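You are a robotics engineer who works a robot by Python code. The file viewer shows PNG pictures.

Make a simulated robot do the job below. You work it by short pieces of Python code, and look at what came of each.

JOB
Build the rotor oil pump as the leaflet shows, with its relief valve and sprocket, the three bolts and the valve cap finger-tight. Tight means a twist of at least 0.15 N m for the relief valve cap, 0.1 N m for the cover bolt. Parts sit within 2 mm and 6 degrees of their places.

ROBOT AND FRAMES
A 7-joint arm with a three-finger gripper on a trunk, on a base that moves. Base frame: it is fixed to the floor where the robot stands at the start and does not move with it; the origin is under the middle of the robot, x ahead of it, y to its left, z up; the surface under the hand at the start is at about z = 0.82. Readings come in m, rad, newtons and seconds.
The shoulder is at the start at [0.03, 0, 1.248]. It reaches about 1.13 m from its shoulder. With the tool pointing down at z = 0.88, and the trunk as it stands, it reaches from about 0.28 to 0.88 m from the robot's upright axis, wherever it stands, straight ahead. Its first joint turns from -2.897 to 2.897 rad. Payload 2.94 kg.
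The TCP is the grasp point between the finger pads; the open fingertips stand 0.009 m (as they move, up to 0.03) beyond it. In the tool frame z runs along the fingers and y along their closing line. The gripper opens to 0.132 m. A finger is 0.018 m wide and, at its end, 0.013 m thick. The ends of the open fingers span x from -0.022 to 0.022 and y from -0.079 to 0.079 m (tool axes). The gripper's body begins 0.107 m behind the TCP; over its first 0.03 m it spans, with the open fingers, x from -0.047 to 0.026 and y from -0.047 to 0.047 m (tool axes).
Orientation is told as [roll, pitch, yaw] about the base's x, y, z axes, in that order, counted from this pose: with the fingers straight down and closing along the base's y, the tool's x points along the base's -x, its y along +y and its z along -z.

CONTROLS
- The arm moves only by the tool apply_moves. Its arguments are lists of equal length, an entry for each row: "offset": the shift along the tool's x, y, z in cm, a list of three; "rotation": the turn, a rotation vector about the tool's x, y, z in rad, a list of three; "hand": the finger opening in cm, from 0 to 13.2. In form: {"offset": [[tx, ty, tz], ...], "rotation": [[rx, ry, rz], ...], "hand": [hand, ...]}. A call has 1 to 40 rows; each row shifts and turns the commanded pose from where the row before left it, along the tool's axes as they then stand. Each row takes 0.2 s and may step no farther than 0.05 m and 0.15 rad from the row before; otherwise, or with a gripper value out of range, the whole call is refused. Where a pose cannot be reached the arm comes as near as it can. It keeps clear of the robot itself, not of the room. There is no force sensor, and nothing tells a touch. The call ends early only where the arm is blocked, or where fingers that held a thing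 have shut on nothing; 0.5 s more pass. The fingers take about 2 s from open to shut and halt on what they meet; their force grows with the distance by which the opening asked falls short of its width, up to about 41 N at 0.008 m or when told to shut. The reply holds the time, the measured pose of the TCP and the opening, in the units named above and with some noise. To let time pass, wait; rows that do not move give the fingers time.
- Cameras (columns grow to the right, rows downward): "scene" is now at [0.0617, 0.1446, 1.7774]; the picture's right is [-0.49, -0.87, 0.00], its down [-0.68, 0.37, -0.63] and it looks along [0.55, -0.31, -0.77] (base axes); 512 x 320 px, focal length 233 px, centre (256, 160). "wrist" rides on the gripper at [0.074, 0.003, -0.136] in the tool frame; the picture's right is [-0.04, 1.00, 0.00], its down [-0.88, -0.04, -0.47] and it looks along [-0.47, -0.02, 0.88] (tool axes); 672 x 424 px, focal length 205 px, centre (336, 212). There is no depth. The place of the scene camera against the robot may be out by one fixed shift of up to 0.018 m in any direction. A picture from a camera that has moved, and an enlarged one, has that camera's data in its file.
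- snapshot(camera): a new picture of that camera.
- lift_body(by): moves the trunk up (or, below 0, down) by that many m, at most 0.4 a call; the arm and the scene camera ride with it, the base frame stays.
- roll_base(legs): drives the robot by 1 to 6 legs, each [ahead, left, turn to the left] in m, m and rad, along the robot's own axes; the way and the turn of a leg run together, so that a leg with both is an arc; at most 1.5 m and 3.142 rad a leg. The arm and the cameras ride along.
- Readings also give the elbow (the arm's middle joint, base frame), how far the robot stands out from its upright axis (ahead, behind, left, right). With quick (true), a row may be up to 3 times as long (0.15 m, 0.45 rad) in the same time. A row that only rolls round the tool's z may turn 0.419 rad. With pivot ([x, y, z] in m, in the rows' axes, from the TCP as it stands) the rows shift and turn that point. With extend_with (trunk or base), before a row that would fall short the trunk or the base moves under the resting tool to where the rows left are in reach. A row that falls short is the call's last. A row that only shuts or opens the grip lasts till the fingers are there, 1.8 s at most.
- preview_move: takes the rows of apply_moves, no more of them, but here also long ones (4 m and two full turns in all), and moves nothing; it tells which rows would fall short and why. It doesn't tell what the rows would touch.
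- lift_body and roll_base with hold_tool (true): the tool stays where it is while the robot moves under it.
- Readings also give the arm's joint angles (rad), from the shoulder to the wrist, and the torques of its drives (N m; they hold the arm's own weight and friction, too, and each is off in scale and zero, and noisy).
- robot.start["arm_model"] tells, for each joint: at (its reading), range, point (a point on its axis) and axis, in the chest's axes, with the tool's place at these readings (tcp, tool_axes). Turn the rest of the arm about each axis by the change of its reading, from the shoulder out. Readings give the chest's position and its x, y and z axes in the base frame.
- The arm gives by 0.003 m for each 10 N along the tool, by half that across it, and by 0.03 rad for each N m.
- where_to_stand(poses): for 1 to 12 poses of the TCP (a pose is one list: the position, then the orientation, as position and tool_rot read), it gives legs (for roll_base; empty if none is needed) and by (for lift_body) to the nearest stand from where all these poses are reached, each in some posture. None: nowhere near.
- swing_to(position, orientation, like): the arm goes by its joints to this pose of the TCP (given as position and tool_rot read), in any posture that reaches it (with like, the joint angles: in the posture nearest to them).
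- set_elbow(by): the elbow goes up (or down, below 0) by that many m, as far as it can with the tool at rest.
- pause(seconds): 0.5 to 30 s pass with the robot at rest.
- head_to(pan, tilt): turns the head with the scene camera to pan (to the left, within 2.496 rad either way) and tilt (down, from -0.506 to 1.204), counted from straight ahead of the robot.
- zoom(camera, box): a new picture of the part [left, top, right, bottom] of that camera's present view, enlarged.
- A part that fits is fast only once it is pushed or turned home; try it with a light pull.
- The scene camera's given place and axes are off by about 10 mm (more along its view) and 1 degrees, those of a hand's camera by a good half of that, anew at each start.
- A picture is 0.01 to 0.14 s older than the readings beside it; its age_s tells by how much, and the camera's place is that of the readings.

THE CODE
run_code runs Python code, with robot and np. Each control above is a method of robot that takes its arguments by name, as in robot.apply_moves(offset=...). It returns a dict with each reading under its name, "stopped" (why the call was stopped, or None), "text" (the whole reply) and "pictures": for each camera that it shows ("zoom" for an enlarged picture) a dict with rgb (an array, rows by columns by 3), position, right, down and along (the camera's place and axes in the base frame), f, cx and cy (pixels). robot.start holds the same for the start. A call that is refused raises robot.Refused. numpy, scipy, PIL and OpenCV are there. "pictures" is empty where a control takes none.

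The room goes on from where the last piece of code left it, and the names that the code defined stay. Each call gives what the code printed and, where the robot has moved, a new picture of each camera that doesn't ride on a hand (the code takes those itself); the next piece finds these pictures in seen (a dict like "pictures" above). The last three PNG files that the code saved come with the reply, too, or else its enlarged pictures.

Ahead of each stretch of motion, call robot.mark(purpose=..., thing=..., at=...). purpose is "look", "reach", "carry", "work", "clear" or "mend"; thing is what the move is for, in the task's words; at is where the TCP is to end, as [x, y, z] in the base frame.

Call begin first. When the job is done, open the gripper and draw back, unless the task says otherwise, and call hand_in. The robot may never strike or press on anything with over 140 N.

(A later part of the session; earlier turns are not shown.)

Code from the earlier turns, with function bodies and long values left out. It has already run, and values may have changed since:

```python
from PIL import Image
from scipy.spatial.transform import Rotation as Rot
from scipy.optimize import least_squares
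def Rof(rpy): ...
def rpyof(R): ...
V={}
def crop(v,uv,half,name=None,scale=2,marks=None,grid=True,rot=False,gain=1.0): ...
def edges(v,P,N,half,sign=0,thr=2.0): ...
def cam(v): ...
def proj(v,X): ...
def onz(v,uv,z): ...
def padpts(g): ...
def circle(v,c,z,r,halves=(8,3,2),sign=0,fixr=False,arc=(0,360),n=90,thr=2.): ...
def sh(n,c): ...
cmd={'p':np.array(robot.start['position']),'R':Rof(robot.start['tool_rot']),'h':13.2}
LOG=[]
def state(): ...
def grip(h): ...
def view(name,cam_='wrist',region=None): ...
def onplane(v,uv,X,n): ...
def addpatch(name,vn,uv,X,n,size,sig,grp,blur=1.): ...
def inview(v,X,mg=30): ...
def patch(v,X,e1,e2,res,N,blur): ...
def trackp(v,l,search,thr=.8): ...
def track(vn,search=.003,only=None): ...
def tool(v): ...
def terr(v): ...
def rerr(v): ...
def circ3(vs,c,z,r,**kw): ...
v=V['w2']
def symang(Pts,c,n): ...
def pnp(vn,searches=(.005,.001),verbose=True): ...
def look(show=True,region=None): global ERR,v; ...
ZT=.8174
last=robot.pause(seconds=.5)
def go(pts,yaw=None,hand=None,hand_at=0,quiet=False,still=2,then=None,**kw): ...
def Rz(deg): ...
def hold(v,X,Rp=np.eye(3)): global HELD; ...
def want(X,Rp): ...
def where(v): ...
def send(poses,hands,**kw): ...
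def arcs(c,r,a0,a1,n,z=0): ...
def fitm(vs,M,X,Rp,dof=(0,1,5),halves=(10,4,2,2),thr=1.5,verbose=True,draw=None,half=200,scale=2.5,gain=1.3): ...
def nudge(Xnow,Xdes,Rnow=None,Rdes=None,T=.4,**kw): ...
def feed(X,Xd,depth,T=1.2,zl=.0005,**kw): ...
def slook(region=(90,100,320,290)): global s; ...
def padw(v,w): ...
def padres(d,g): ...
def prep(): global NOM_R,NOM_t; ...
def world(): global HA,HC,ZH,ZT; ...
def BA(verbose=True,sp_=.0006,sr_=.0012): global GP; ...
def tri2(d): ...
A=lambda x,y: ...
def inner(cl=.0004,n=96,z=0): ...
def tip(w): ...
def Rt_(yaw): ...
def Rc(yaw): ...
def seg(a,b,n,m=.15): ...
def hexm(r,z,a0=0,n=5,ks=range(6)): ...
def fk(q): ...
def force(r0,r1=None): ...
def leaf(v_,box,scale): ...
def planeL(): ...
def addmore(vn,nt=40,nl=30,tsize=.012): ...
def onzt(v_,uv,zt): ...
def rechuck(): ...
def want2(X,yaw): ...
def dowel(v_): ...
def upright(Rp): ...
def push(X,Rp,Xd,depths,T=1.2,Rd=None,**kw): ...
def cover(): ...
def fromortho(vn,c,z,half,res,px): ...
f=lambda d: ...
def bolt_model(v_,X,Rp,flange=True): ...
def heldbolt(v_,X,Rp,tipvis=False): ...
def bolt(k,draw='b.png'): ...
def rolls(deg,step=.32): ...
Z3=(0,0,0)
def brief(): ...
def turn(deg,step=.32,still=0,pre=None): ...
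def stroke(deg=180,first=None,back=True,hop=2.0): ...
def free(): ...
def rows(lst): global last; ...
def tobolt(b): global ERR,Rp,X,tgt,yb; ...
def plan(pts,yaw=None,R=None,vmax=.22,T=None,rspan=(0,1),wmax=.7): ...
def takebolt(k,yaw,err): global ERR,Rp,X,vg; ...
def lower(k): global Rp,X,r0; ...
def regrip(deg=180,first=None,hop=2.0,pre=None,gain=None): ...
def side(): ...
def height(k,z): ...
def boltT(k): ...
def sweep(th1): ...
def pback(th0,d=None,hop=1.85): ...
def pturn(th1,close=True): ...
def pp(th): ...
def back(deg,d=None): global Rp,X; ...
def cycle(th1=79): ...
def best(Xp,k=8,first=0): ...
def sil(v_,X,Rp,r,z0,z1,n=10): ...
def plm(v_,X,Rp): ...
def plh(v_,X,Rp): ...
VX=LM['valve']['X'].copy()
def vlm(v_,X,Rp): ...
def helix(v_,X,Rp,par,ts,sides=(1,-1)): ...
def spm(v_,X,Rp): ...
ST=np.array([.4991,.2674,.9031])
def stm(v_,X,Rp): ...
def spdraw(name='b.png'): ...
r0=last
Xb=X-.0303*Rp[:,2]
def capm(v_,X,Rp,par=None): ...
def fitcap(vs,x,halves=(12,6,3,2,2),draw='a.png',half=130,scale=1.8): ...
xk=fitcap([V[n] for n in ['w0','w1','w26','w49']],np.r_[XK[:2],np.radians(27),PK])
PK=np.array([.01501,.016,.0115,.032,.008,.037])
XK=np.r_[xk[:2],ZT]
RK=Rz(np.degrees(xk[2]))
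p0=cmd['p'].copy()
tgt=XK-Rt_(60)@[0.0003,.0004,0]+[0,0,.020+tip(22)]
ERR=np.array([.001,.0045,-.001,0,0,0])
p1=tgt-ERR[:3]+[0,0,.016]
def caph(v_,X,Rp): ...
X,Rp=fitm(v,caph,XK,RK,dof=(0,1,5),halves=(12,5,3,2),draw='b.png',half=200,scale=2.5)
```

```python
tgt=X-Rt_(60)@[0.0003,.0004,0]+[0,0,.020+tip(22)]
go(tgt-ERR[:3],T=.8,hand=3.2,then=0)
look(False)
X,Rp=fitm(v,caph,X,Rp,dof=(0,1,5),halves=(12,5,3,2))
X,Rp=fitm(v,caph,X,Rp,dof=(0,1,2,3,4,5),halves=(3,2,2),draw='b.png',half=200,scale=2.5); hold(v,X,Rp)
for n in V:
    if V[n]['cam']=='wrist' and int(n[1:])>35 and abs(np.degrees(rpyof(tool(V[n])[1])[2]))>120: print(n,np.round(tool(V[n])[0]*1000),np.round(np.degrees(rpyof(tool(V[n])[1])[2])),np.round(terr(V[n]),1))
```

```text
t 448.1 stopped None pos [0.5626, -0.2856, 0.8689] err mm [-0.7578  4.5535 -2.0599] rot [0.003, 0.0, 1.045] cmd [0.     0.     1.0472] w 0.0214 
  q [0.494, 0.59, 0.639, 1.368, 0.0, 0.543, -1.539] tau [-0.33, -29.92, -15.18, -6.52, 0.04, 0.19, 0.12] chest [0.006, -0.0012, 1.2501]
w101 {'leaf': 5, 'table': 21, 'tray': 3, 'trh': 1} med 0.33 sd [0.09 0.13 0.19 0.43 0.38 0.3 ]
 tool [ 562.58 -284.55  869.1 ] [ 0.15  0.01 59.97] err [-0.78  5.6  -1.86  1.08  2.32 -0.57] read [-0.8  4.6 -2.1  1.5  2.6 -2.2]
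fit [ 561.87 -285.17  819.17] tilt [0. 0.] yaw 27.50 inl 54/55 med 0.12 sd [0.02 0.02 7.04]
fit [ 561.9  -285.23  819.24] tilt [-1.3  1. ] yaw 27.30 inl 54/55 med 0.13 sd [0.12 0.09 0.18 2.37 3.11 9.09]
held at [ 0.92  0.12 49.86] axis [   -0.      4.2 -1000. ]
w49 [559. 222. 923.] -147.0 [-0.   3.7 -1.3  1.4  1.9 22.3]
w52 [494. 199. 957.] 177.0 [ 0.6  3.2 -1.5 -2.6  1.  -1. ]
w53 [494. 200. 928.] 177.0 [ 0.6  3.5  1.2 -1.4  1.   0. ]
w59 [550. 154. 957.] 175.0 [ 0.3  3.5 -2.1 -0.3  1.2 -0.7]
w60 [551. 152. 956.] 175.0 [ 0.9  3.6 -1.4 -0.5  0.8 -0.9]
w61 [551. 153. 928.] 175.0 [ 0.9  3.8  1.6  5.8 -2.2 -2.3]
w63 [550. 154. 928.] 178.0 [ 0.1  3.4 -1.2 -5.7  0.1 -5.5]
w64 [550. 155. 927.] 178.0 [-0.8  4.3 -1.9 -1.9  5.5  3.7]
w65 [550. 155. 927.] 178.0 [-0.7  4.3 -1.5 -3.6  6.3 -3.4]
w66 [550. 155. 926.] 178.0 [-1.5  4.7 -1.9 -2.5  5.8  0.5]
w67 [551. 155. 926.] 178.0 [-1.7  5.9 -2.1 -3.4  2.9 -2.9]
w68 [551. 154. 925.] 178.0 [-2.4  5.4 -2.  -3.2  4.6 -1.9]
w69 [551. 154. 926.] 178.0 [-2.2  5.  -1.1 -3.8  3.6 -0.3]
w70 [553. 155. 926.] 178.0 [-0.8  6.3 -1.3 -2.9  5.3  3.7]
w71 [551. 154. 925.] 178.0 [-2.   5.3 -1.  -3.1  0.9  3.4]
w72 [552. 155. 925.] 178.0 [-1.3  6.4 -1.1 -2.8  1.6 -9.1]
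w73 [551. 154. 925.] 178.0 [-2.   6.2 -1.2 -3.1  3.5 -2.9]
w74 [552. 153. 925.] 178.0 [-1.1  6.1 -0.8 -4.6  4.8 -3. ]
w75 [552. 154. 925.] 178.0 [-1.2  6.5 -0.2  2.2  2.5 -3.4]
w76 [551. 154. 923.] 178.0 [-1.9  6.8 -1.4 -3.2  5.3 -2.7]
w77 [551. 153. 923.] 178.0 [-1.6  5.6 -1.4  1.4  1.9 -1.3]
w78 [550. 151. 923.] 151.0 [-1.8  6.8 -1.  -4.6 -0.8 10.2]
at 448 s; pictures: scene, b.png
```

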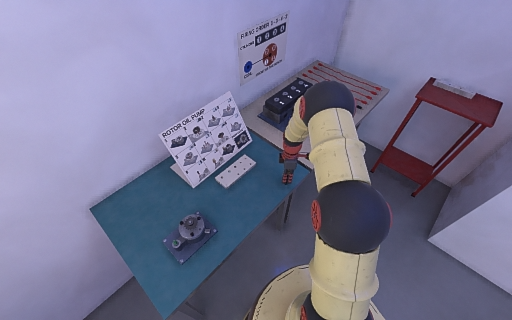

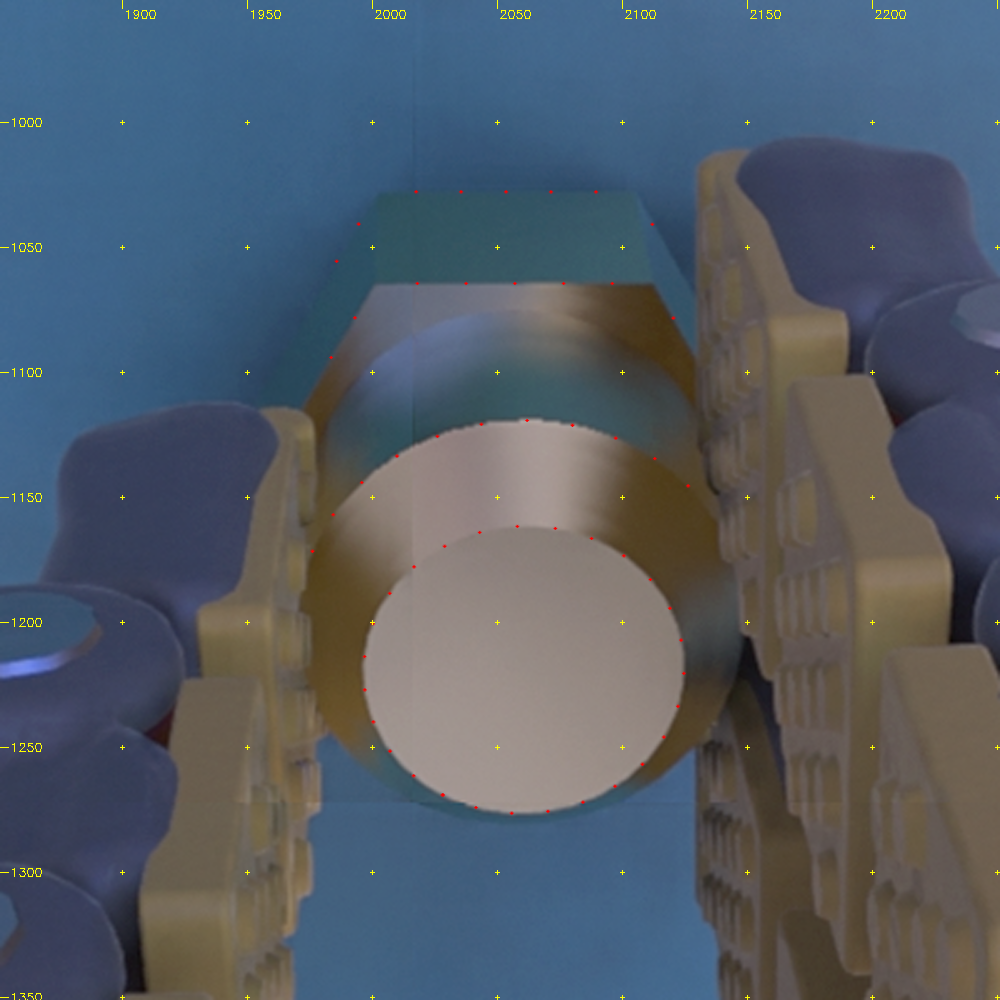

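```python
p0=cmd['p'].copy()
ERR=np.array([-.0012,.0055,-.0013,-.002,.003,0])
p1,R1=want2(np.r_[VX[:2],.910],179)
robot.mark(purpose='carry',thing='relief valve cap',at=list(map(float,p1-[0,0,.031])))
go([p0+[0,0,.06],p0*.6+p1*.4+[0,0,.085],p1+[0.004,-.035,.035],p1+[0,0,.028],p1],R=R1,vmax=.15,rspan=(.06,.9))
r0=last
look()
X,Rp=where(v)
X,Rp=fitm(v,caph,X,Rp,dof=(0,1,2,3,4,5),halves=(6,3,2,2),draw='b.png',half=250,scale=2); hold(v,X,Rp)
```

```text
t 455.9 stopped None pos [0.4982, 0.2683, 0.961] err mm [-1.1989  6.244  -0.1603] rot [-0.004, 0.001, 3.121] cmd [-0.0021  0.003   3.1241] w 0.0214 
  q [-0.517, 0.305, 0.66, 1.606, 0.01, 0.564, -2.615] tau [0.1, -25.8, -14.94, -6.88, 0.08, 0.04, 0.11] chest [0.0058, 0.0041, 1.2504]
w102 {'table': 41, 'r2': 1, 'r3': 1} med 0.43 sd [0.19 0.11 0.06 0.26 0.64 0.14]
 tool [498.62 268.72 960.58] [ -0.25  -0.1  178.92] err [-0.77  6.67 -0.58  2.32  4.72 -1.33] read [-1.2  6.2 -0.2  2.   1.9 -3.1]
part [499.45 268.8  910.72] tilt mrad [ 1.6 -8.5] yaw 146.25
fit [499.32 268.64 910.46] tilt [ 1.6 -4. ] yaw 146.56 inl 55/55 med 0.11 sd [0.07 0.07 0.18 2.07 1.47 8.23]
held at [ 0.79  0.28 50.11] axis [   -0.2    -0.3 -1000. ]
at 456 s; pictures: scene, a.png, b.png
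```

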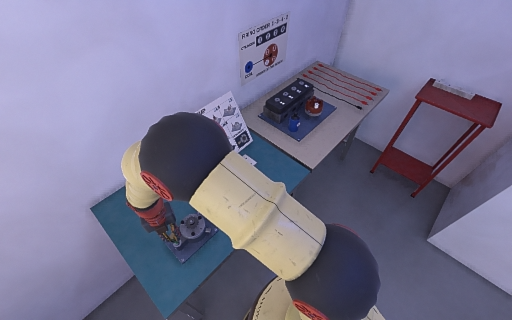

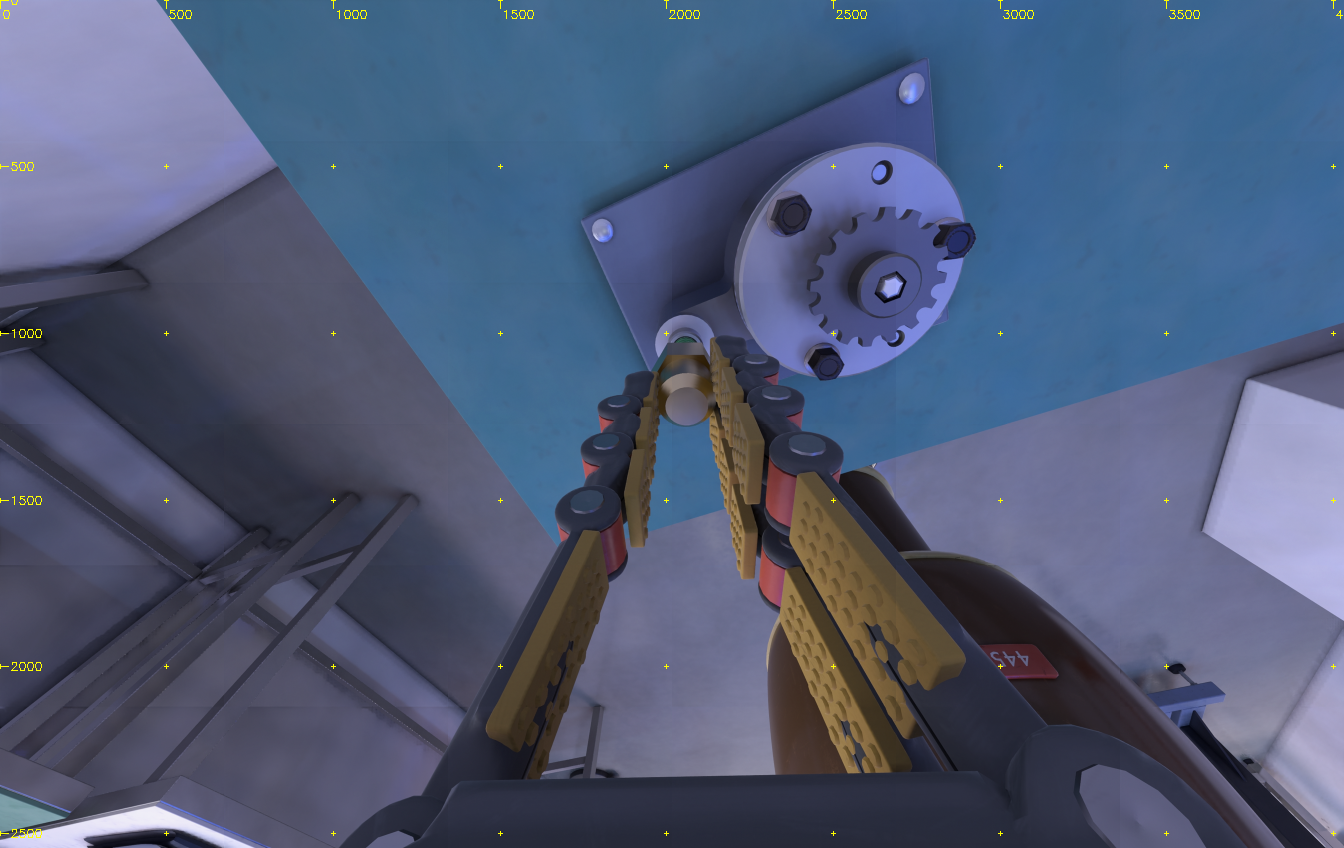

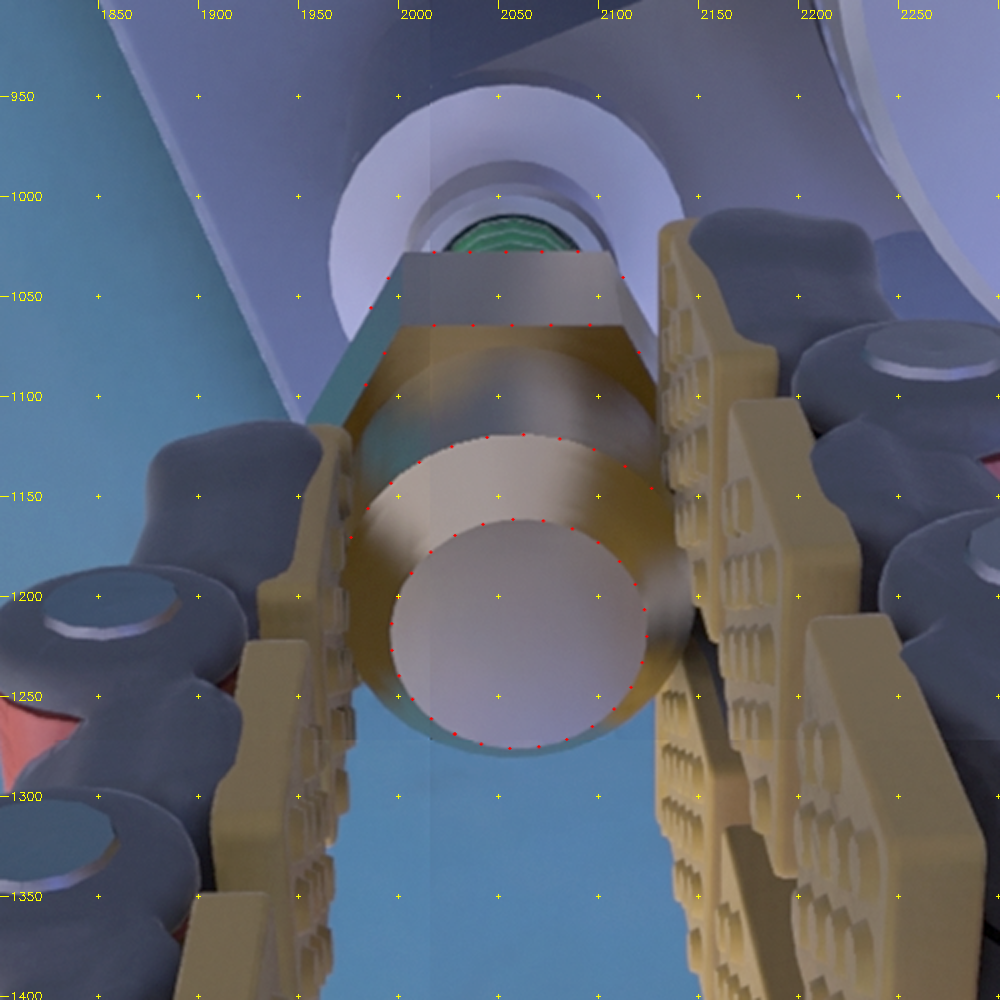

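```python
def twm(v_,X,Rp):
    c=cam(v_)[0]-X; a=np.degrees(np.arctan2(c[1],c[0])); return arcs((0,0),.016,a-65,a+75,30,-.008)
Xv,_=fitm(v,twm,VX,np.eye(3),dof=(0,1),halves=(4,2,2))
push(X,Rp,Xv,[-.024,-.0035],T=1.2)
F=force(r0); r0=last; look(False)
X,Rp=where(v); X1,Rp1=fitm(v,caph,X,Rp,dof=(0,1,2,3,4,5),halves=(3,2,2),draw='b.png',half=250,scale=2)
Xv,_=fitm(v,twm,VX,np.eye(3),dof=(0,1),halves=(4,2,2)); print((X-Xv)*1000)
```

```text
fit [499.08 267.41 881.12] tilt [0. 0.] yaw 0.00 inl 30/30 med 0.09 sd [0.02 0.03]
t 457.6 stopped None pos [0.4979, 0.2681, 0.9398] err mm [-1.1793  7.0682  4.4898] rot [-0.005, 0.009, 3.123] cmd [0.002  0.0046 3.1242] w 0.0214 
  q [-0.518, 0.337, 0.677, 1.595, -0.002, 0.518, -2.604] tau [0.2, -18.16, -10.92, -4.29, 0.05, 0.1, 0.12] chest [0.0034, 0.0031, 1.2511]
force [-0.3  0.1 10.8] tau7 0.01
w103 {'table': 34, 'r2': 1, 'r3': 1} med 0.46 sd [0.18 0.12 0.06 0.3  0.64 0.18]
 tool [497.61 266.71 939.66] [ -0.23   0.53 178.9 ] err [-1.47  5.67  4.35  5.92 -4.72 -1.67] read [-1.2  7.1  4.5  6.9 -4.5 -1.1]
part [498.86 266.6  889.56] tilt mrad [-9.4 -3.6] yaw 146.54
fit [498.88 266.62 889.57] tilt [-9.9 -4.2] yaw 146.60 inl 53/55 med 0.13 sd [ 0.07  0.08  0.18  2.38  1.72 11.19]
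fit [499.17 267.44 881.12] tilt [0. 0.] yaw 0.00 inl 29/30 med 0.11 sd [0.02 0.03]
[-0.3116 -0.8361  8.4386]
at 458 s; pictures: scene, b.png
```

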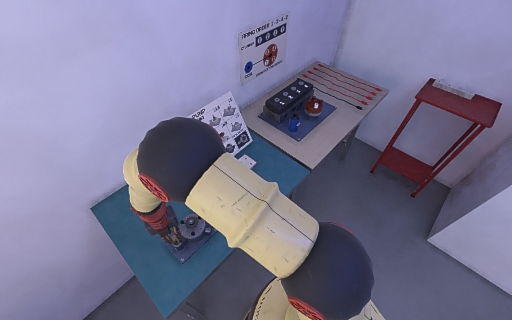

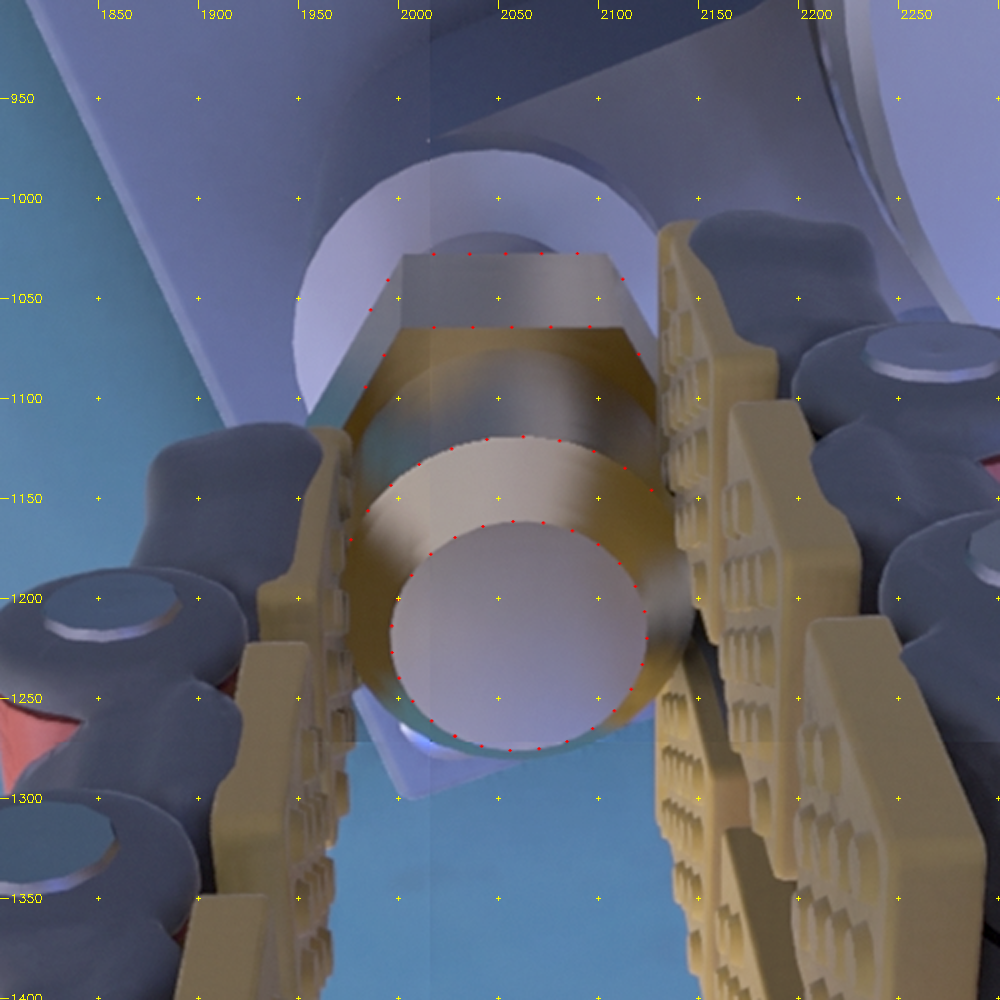

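```python
w=V['w102']
M=np.vstack([VX+arcs((0,0),.0061,-60,60,9,0)[:,:3],VX+arcs((0,0),.00713,-60,60,9,0)[:,:3]])
u=proj(w,VX+[.005,0,0])
Image.fromarray(np.vstack([crop(w,u,(60,25),None,10,proj(w,M),gain=1.5),crop(w,u,(60,25),None,10,None,gain=1.5,grid=False)])).save('a.png')
ims=[]
for n in ['w100','w101']:
    w=V[n]; print(proj(w,ST))
```

```text
[3319.548  2704.1197]
[3379.9273 2781.102 ]
at 458 s; pictures: a.png
```

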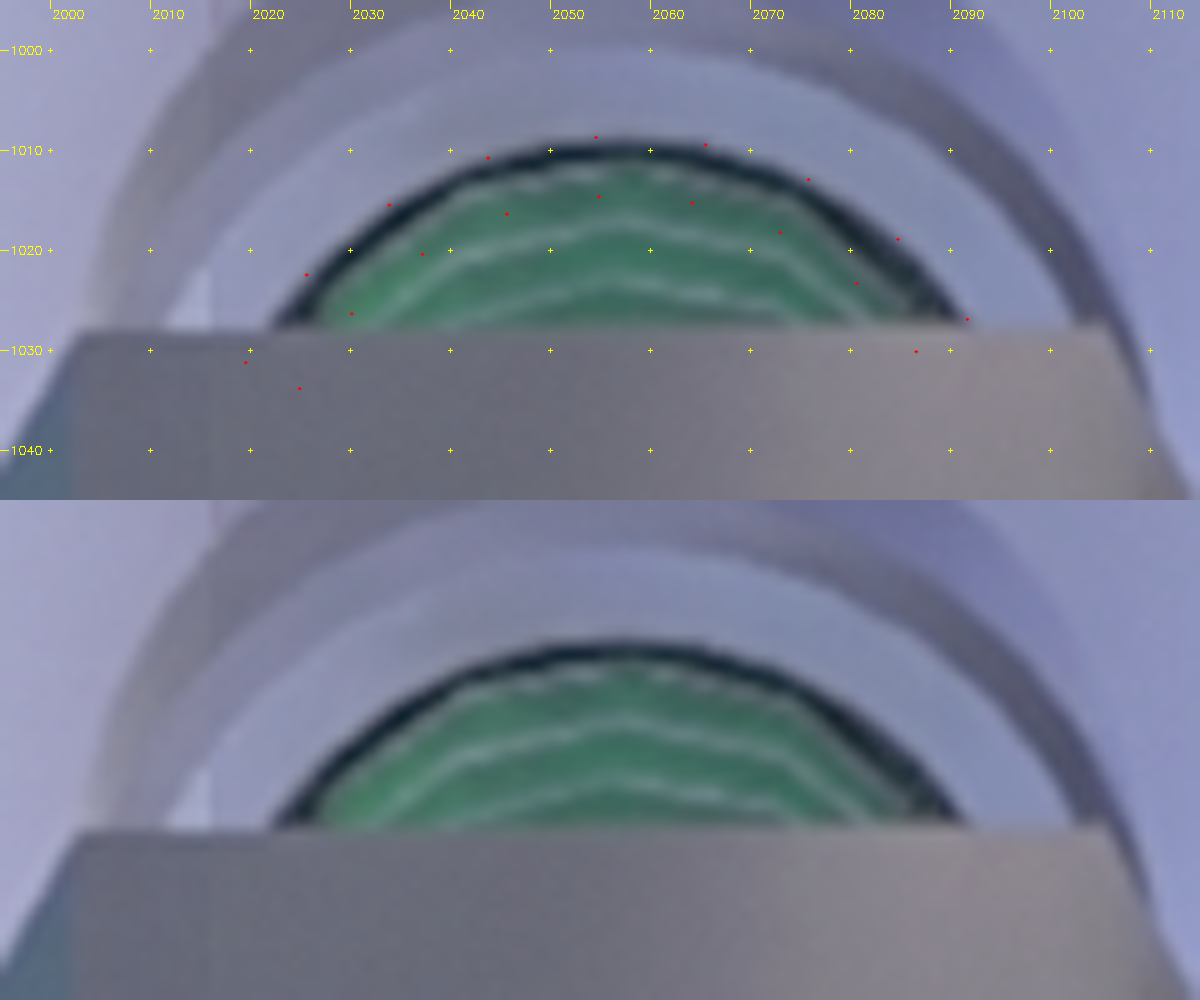

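```python
robot.mark(purpose='mend',thing='relief valve cap',at=list(map(float,cmd['p']+[0,.0008,0])))
go([cmd['p']+[0,0,.004],cmd['p']+[0,.0008,.0052]],T=.6)
F=force(LOG[-3]['r']); look(False)
X,Rp=where(v); X1,Rp1=fitm(v,caph,X,Rp,dof=(0,1,2,3,4,5),halves=(3,2,2))
Xv,_=fitm(v,twm,VX,np.eye(3),dof=(0,1),halves=(4,2,2)); print((X-Xv)*1000)
```

```text
t 458.7 stopped None pos [0.4979, 0.2684, 0.9402] err mm [-1.1793  6.5682 -0.3102] rot [0.001, 0.007, 3.122] cmd [0.002  0.0046 3.1242] w 0.0214 
  q [-0.518, 0.335, 0.677, 1.597, -0.005, 0.524, -2.599] tau [-0.54, -24.02, -13.58, -5.55, -0.08, 0.07, 0.12] chest [0.0044, 0.0052, 1.2508]
force [ 0.2 -0.   3.2] tau7 0.01
w104 {'table': 35, 'r2': 1, 'r3': 1} med 0.43 sd [0.19 0.13 0.07 0.33 0.65 0.21]
 tool [497.66 266.9  940.08] [ -0.04   0.36 178.88] err [-1.42  5.07 -0.43  2.68 -1.68 -2.02] read [-1.2  6.6 -0.3  0.9 -2.4 -2.1]
part [498.76 266.63 889.98] tilt mrad [-6.4 -0.4] yaw 146.52
fit [498.78 266.65 890.01] tilt [-6.6 -0.9] yaw 146.58 inl 54/55 med 0.12 sd [0.07 0.07 0.17 2.12 1.47 8.29]
fit [499.07 267.37 881.12] tilt [0. 0.] yaw 0.00 inl 29/30 med 0.12 sd [0.02 0.03]
[-0.313  -0.7404  8.859 ]
at 459 s; pictures: scene, 4207_zoom.png, 4208_zoom.png, 4209_zoom.png
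```

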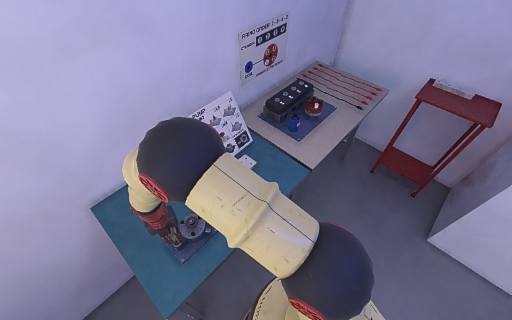

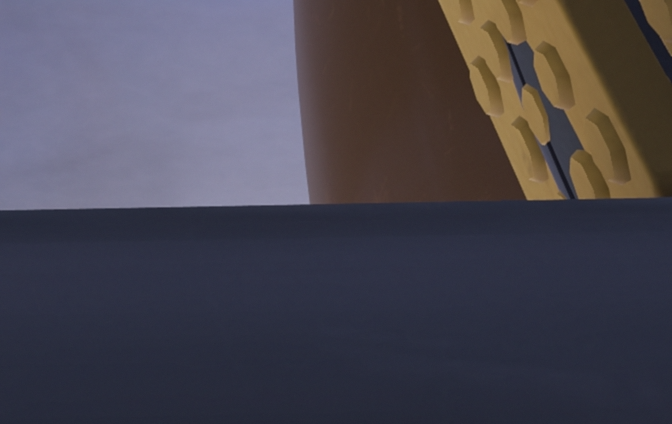

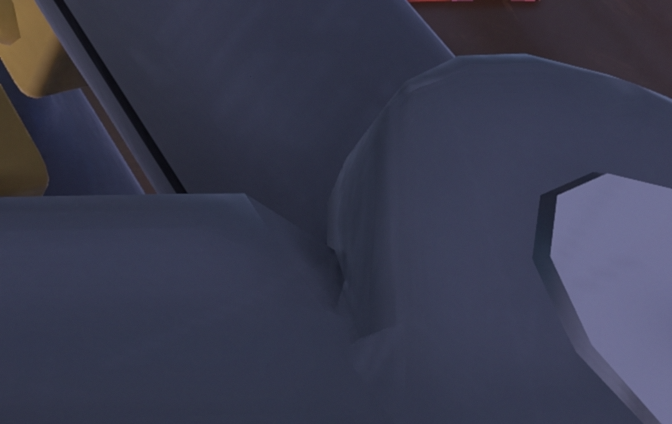

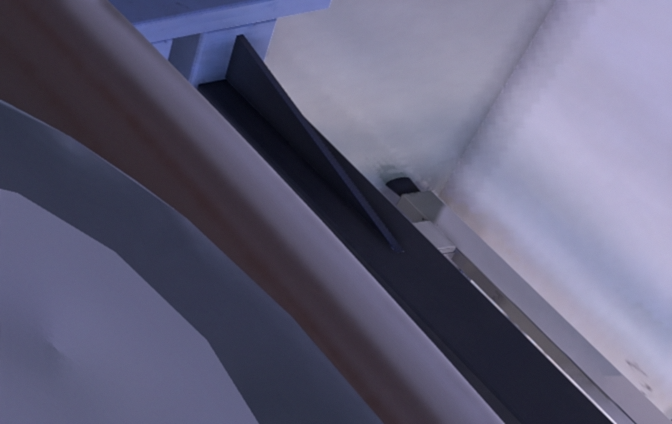

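```python
go([cmd['p']+[.0003,.0006,.0013]],T=.4)
F=force(LOG[-4]['r']); look(False)
X,Rp=where(v); X1,Rp1=fitm(v,caph,X,Rp,dof=(0,1,2,3,4,5),halves=(3,2,2),draw='b.png',half=200,scale=1.5)
Xv,_=fitm(v,twm,VX,np.eye(3),dof=(0,1),halves=(4,2,2)); print((X-Xv)*1000)
```

```text
t 459.6 stopped None pos [0.4973, 0.267, 0.9391] err mm [-2.0793  4.5682 -2.7102] rot [0.001, 0.007, 3.122] cmd [0.002  0.0046 3.1242] w 0.0214 
  q [-0.52, 0.335, 0.677, 1.595, -0.007, 0.524, -2.594] tau [-0.63, -23.78, -13.75, -5.97, 0.17, 0.16, 0.11] chest [0.0045, 0.005, 1.2508]
force [ 0.8 -0.7  2.7] tau7 0.00
w105 {'table': 37, 'r2': 1, 'r3': 1} med 0.43 sd [0.18 0.12 0.07 0.32 0.63 0.17]
 tool [497.4  267.32 940.06] [  0.04   0.36 178.88] err [-1.98  4.89 -1.75  1.16 -1.75 -2.12] read [-2.1  4.6 -2.7  0.9 -2.4 -2.1]
part [498.5  266.98 889.95] tilt mrad [-6.5  1.2] yaw 146.52
fit [498.53 267.   889.99] tilt [-7.1  0.3] yaw 146.40 inl 53/55 med 0.13 sd [0.07 0.08 0.18 2.22 1.65 9.46]
fit [499.13 267.4  881.12] tilt [0. 0.] yaw 0.00 inl 30/30 med 0.11 sd [0.02 0.03]
[-0.6324 -0.4164  8.836 ]
at 460 s; pictures: scene, b.png
```

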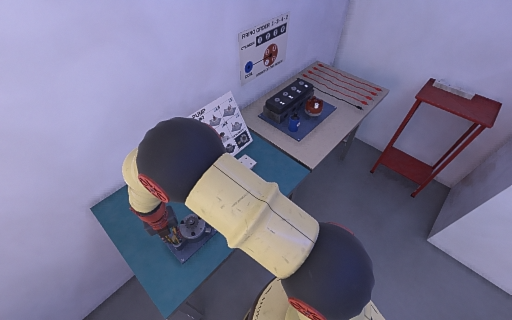

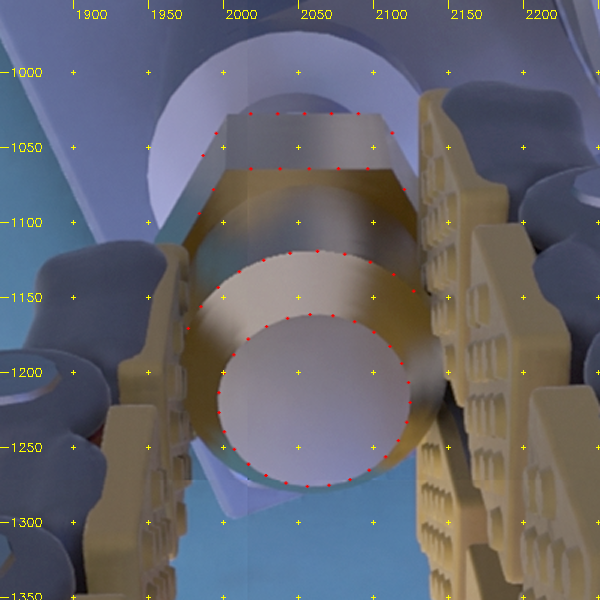

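```python
rows([((.0006,.0002,.0012),0,0),(Z3,0,0),((0,0,-.0015),0,0),((0,0,-.002),0,0),((0,0,-.0018),0,0),(Z3,0,0),(Z3,0,0)]); brief()
F=force(LOG[-5]['r']); look(False)
X,Rp=where(v); X1,Rp1=fitm(v,caph,X,Rp,dof=(0,1,2,3,4,5),halves=(3,2,2),draw='b.png',half=200,scale=1.5)
Xv,_=fitm(v,twm,VX,np.eye(3),dof=(0,1),halves=(4,2,2)); print((X-Xv)*1000)
```

```text
t 461.5 yaw 178.9 lag -0.07 z 0.9358 err [-0.3  5.  -1.9] w 0.0214 q7 -2.599 tau [-0.2, -25.75, -14.51, -6.58, -0.02, 0.04, 0.18]
force [0.  0.  0.7] tau7 0.07
w106 {'table': 31, 'r2': 1, 'r3': 1} med 0.40 sd [0.23 0.15 0.11 0.39 0.85 0.23]
 tool [500.44 267.49 934.8 ] [  0.07   0.22 178.87] err [ 0.46  4.86 -2.91  0.7   0.82 -2.2 ] read [-0.3  5.  -1.9 -1.   2.6 -1.2]
part [501.41 267.12 884.69] tilt mrad [-3.9  1.6] yaw 146.51
fit [501.43 267.14 884.73] tilt [-4.1  0.9] yaw 146.56 inl 54/55 med 0.11 sd [0.07 0.08 0.17 2.18 1.42 8.68]
fit [499.14 267.37 881.12] tilt [0. 0.] yaw 0.00 inl 29/30 med 0.10 sd [0.02 0.03]
[ 2.264  -0.2475  3.5719]
at 461 s; pictures: scene, b.png
```

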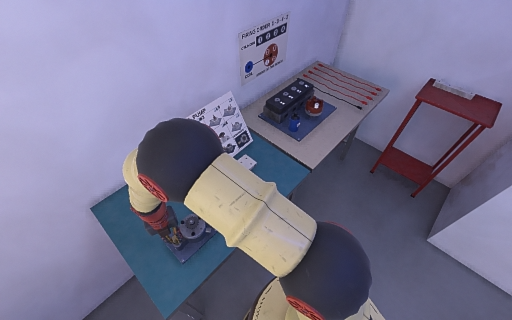

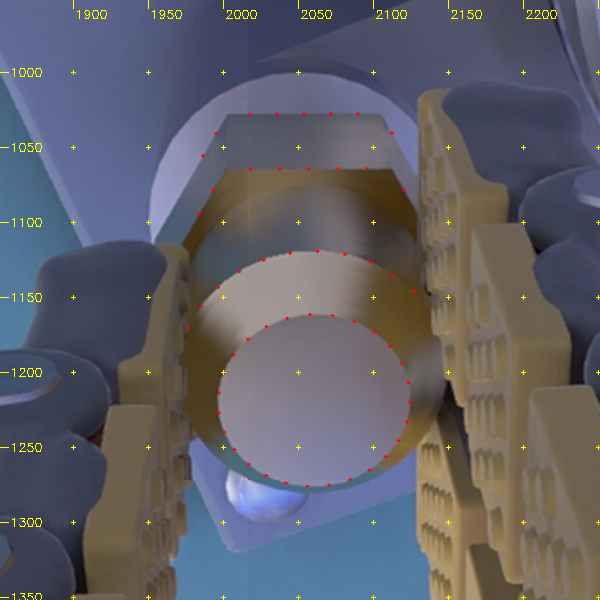

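```python
robot.mark(purpose='carry',thing='relief valve cap',at=list(map(float,cmd['p']+[-.002,0,-.006])))
go([cmd['p']+[-.0018,0.0001,-.001]],T=.6)
r0=last; look(False)
X,Rp=where(v); X1,Rp1=fitm(v,caph,X,Rp,dof=(0,1,2,3,4,5),halves=(3,2,2),draw='b.png',half=200,scale=1.5)
Xv,_=fitm(v,twm,VX,np.eye(3),dof=(0,1),halves=(4,2,2)); print((X-Xv)*1000)
```

```text
t 462.6 stopped None pos [0.4978, 0.2675, 0.9346] err mm [-0.3793  4.7682 -2.1102] rot [0.001, 0.002, 3.123] cmd [0.002  0.0046 3.1242] w 0.0214 
  q [-0.52, 0.344, 0.681, 1.592, -0.005, 0.517, -2.597] tau [-0.52, -26.2, -14.8, -6.53, 0.09, 0.02, 0.1] chest [0.0063, 0.0033, 1.2516]
w107 {'table': 34, 'r2': 1, 'r3': 1} med 0.32 sd [0.17 0.13 0.06 0.35 0.6  0.17]
 tool [497.28 267.72 934.89] [  0.04   0.3  178.89] err [-0.9   4.99 -1.82  1.25 -0.69 -1.91] read [-0.4  4.8 -2.1  1.   2.6 -1.1]
part [498.32 267.38 884.79] tilt mrad [-5.4  1.1] yaw 146.53
fit [498.33 267.43 884.82] tilt [-5.2 -0.3] yaw 146.56 inl 52/55 med 0.16 sd [ 0.08  0.08  0.18  2.41  1.84 10.53]
fit [499.09 267.42 881.12] tilt [0. 0.] yaw 0.00 inl 29/30 med 0.15 sd [0.02 0.03]
[-0.7705 -0.0338  3.6688]
at 463 s; pictures: scene, b.png
```

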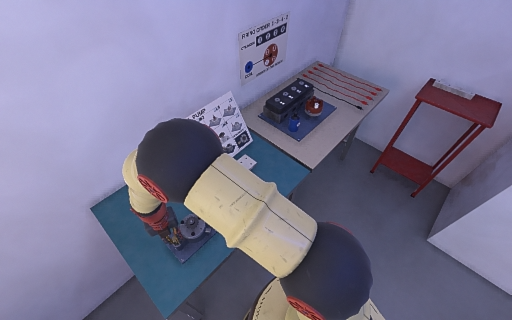

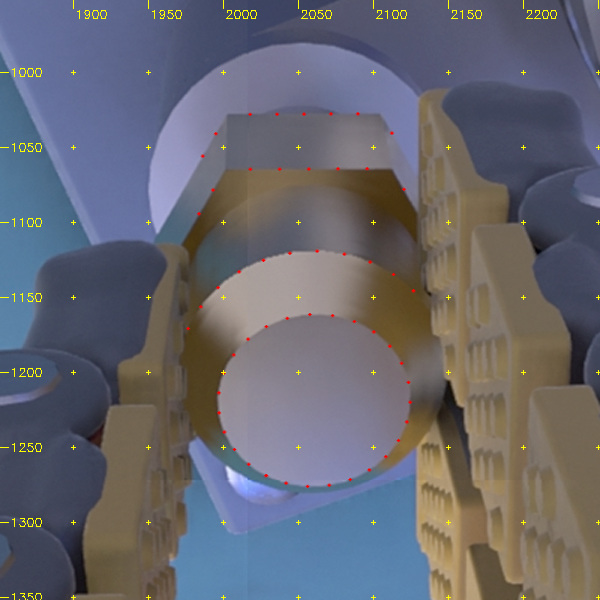

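```python
push(X,Rp,Xv-[.0002,0,0],[-.001,.0038],T=1.0)
F=force(r0); look(False)
X,Rp=where(v); X1,Rp1=fitm(v,caph,X,Rp,dof=(0,1,2,3,4,5),halves=(3,2,2),draw='b.png',half=200,scale=1.5)
print((X-VX)*1000)
```

```text
t 464.0 stopped None pos [0.4987, 0.2687, 0.9277] err mm [-0.3203  5.9888 -1.5467] rot [0.001, 0.001, 3.123] cmd [ 0.001  -0.0008  3.1241] w 0.0214 
  q [-0.52, 0.356, 0.684, 1.585, -0.002, 0.51, -2.601] tau [-1.1, -23.54, -13.4, -4.87, 0.0, 0.85, 0.11] chest [0.0064, 0.0033, 1.2516]
force [2.3 1.  1. ] tau7 0.01
w108 {'table': 31, 'r2': 1, 'r3': 1} med 0.41 sd [0.18 0.16 0.06 0.4  0.64 0.23]
 tool [498.11 267.77 927.98] [  0.03   0.17 178.88] err [-0.91  5.06 -1.27  0.44 -3.87 -2.18] read [-0.3  6.  -1.5 -0.1 -1.8 -1.1]
part [499.05 267.44 877.87] tilt mrad [-3.2  0.8] yaw 146.51
fit [499.15 267.49 877.69] tilt [-1.2 -0.6] yaw 146.53 inl 55/55 med 0.14 sd [0.07 0.08 0.18 2.3  1.5  7.82]
[-0.0649  0.0235 -3.2459]
at 464 s; pictures: scene, b.png
```

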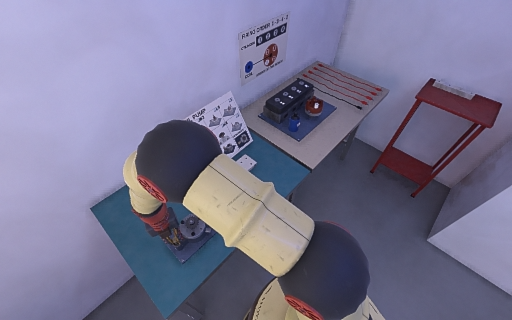

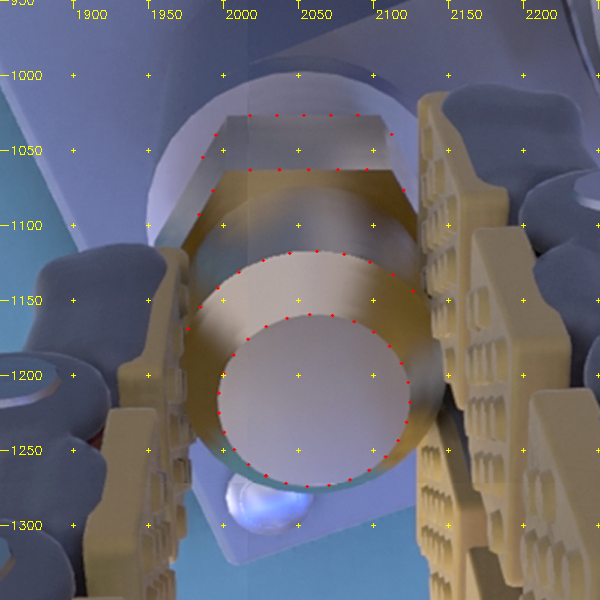

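```python
def prow(lst,piv):
    global last
    piv=np.array(piv,float); R=cmd['R'].copy(); c=cmd['p']+R@piv; O=[]
    for o,a,h in lst: O.append((R.T@np.array(o,float)*100).tolist()); c=c+np.array(o,float); R=R@Rot.from_rotvec([0,0,a]).as_matrix()
    r=robot.apply_moves(offset=O,rotation=[[0.,0.,float(a)] for o,a,h in lst],hand=[float(h) for o,a,h in lst],pivot=piv.tolist())
    p=c-R@piv; cmd.update(p=p,R=R,h=lst[-1][2]); last=r; LOG.append(dict(p=p.copy(),R=R.copy(),h=cmd['h'],r={k:x for k,x in r.items() if k!='pictures'}))
    if r['stopped']: cmd.update(p=np.array(r['position']),R=Rof(r['tool_rot'])); print('STOPPED',r['stopped'])
    return r
def capsee(draw='b.png'):
    global X,Rp
    look(False); X,Rp=where(v); X,Rp=fitm(v,caph,X,Rp,dof=(0,1,2,3,4,5),halves=(6,3,2,2),draw=draw,half=200,scale=2); print('cap above shoulder',np.round((X-VX+[0,0,.008])*1000,2))
robot.mark(purpose='work',thing='relief valve cap',at=list(map(float,cmd['p']-[0,0,.0045])))
rows([((0,0,-.0016),0,0),(Z3,0,0)]); brief(); force(r0); capsee('a.png')
if X[2]>.8768:
    try: prow([(Z3,a,0) for a in rolls(300,.32)],[.0008,.0003,0]); brief(); force(r0); capsee()
    except robot.Refused as e: print('refused',e)
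```

```text
t 464.5 yaw 178.9 lag -0.07 z 0.9276 err [-0.3  6.  -0. ] w 0.0214 q7 -2.601 tau [-0.51, -21.26, -12.13, -4.48, 0.13, 0.66, 0.11]
force [1.6 0.8 5. ] tau7 0.01
w109 {'table': 33, 'r2': 1, 'r3': 1} med 0.38 sd [0.16 0.13 0.06 0.34 0.56 0.18]
 tool [498.18 267.73 927.98] [  0.01   0.14 178.87] err [-0.84  5.02  0.33  0.7  -3.3  -2.29] read [-0.3  6.  -0.  -0.1 -1.8 -1.1]
part [499.09 267.42 877.87] tilt mrad [-2.6  0.5] yaw 146.51
fit [499.2  267.45 877.72] tilt [-0.5 -0.8] yaw 146.51 inl 55/55 med 0.15 sd [0.07 0.08 0.18 2.21 1.61 7.84]
cap above shoulder [0.09 0.04 4.6 ]
t 468.6 yaw -121.4 lag -0.41 z 0.9272 err [-0.7  4.  -0.4] w 0.0214 q7 2.637 tau [-0.72, -24.57, -13.71, -4.62, -0.01, 0.85, 0.08]
force [ 2.3  1.4 -0. ] tau7 -0.02
w110 {'table': 78, 'r2': 1, 'r3': 1, 'tray': 2, 'leaf': 1, 'trh': 1} med 0.51 sd [0.1  0.05 0.06 0.14 0.28 0.11]
 tool [498.4  266.76 926.87] [   0.     -0.05 -120.95] err [-0.75  4.9  -0.78  0.13 -0.41  0.91] read [-0.7  4.  -0.4  1.  -0.8 -7.2]
part [499.03 267.25 876.75] tilt mrad [0.1 0.8] yaw -153.31
fit [499.21 267.49 876.87] tilt [-0.8  0.5] yaw -153.11 inl 55/55 med 0.11 sd [0.08 0.06 0.18 1.52 2.17 7.59]
cap above shoulder [0.1  0.07 3.75]
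at 469 s; pictures: scene, a.png, b.png
```

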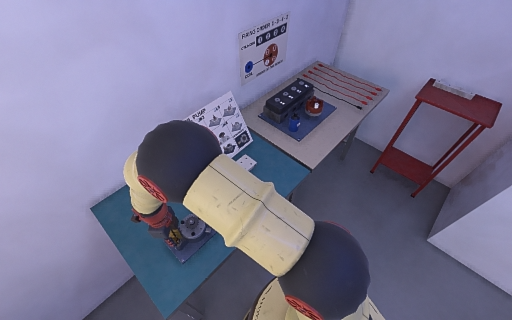

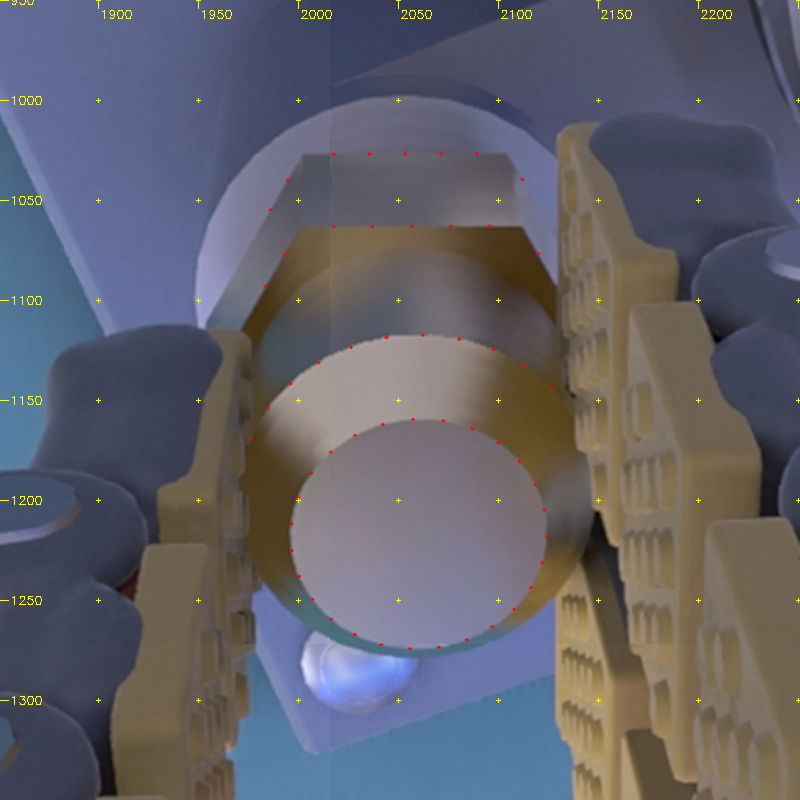

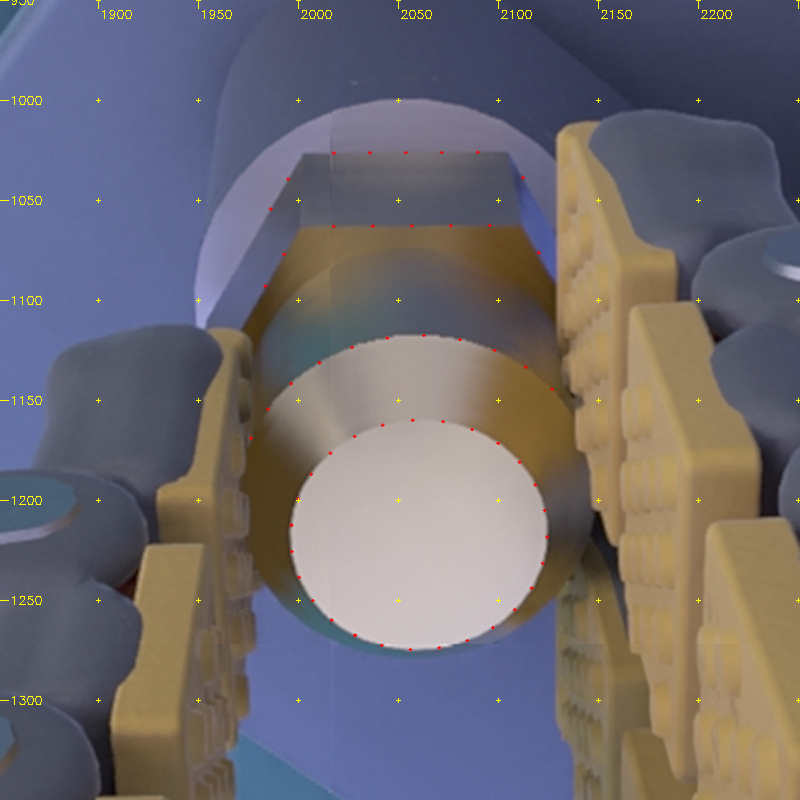

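```python
PIV=[.0008,.0003,0]
def capback(deg,shift=Z3,dz=.00125):
    prow([(Z3,0,2.9)]+[(Z3,a,2.9) for a in rolls(-deg,.4)]+[(Z3,0,0),(np.array(shift,float)+[0,0,-dz],0,0)],PIV); brief()
capback(300,(.0003,.00015,0),.0011); F=force(r0)
if not last['stopped'] and .020<last['width']<.023 and np.hypot(*F[:2])<9:
    prow([(Z3,a,0) for a in rolls(300,.34)],PIV); brief(); force(r0); capsee()
```

```text
t 474.1 yaw 178.8 lag -0.18 z 0.9256 err [-1.7  6.2 -0.9] w 0.0217 q7 -2.608 tau [0.03, -23.64, -13.46, -5.37, -0.1, 0.49, 0.09]
force [0.6 1.6 2. ] tau7 -0.01
t 477.9 yaw -120.7 lag 0.28 z 0.9235 err [-1.4  3.9 -3. ] w 0.0217 q7 2.627 tau [-1.9, -26.12, -14.88, -6.54, 0.66, -0.41, 0.14]
force [ 0.5 -3.3  1.5] tau7 0.04
w111 {'table': 73, 'r2': 1, 'r3': 1, 'tray': 2, 'leaf': 1, 'trh': 1} med 0.60 sd [0.1  0.05 0.06 0.14 0.29 0.12]
 tool [498.01 266.51 924.38] [  -0.14   -0.21 -120.11] err [-1.43  4.5  -2.17 -1.01  3.16 15.48] read [-1.4  3.9 -3.  -2.   2.1  4.8]
part [498.45 266.95 874.26] tilt mrad [3.7 2. ] yaw -152.47
fit [499.28 267.51 875.69] tilt [-0.3  1.1] yaw -152.52 inl 57/57 med 0.10 sd [0.07 0.06 0.16 1.35 1.75 6.66]
cap above shoulder [0.17 0.1  2.57]
at 478 s; pictures: scene, b.png
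```

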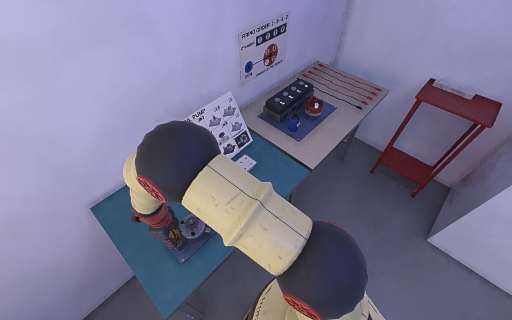

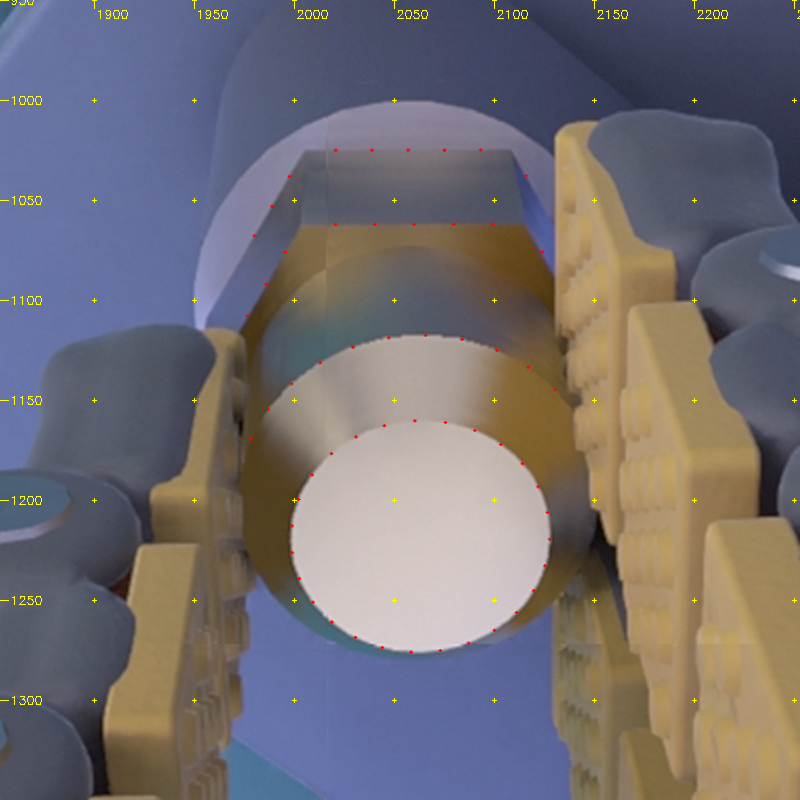

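```python
hold(v,X,Rp)
def capback(deg,shift=Z3,dz=.00125):
    prow([(Z3,0,2.9),(shift,-.14,2.9)]+[(Z3,a,2.9) for a in rolls(-deg+np.degrees(.14),.4)]+[(Z3,0,0),((0,0,-dz),0,0)],PIV); brief()
capback(300,(.0002,-.0002,.002),.0011); F=force(r0)
if not last['stopped'] and .020<last['width']<.023 and np.hypot(*F[:2])<9:
    prow([(Z3,a,0) for a in rolls(300,.34)],PIV); brief(); force(r0); capsee(); hold(v,X,Rp)
```

```text
held at [ 1.68  0.71 48.68] axis [   -3.     -3.2 -1000. ]
t 483.3 yaw 178.9 lag -0.07 z 0.9255 err [-2.8  3.9 -1.9] w 0.0223 q7 -2.597 tau [-0.02, -24.8, -14.74, -7.33, 0.15, -0.32, 0.07]
force [-1.3 -0.4  2.1] tau7 -0.03
t 487.2 yaw -121.3 lag -0.30 z 0.9242 err [-1.1  6.  -3.2] w 0.0215 q7 2.628 tau [-0.38, -26.51, -14.3, -5.2, 0.03, 0.93, 0.17]
force [ 2.4  1.8 -2.6] tau7 0.07
w112 {'table': 75, 'r2': 1, 'r3': 1, 'tray': 2, 'leaf': 1, 'trh': 1} med 0.54 sd [0.1  0.05 0.05 0.13 0.27 0.11]
 tool [498.77 266.65 924.55] [  -0.11   -0.02 -120.98] err [-0.88  4.83 -2.9   1.64  1.09  0.37] read [-1.1  6.  -3.2  2.   0.9 -5.2]
part [500.15 267.76 875.87] tilt mrad [-2.4 -1.6] yaw -153.38
fit [499.21 267.51 874.5 ] tilt [1.  0.3] yaw -147.29 inl 55/55 med 0.07 sd [0.06 0.07 0.17 1.61 1.85 6.71]
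cap above shoulder [0.1  0.09 1.38]
held at [ 0.99  0.03 50.05] axis [    0.4    -1.3 -1000. ]
at 487 s; pictures: scene, b.png
```

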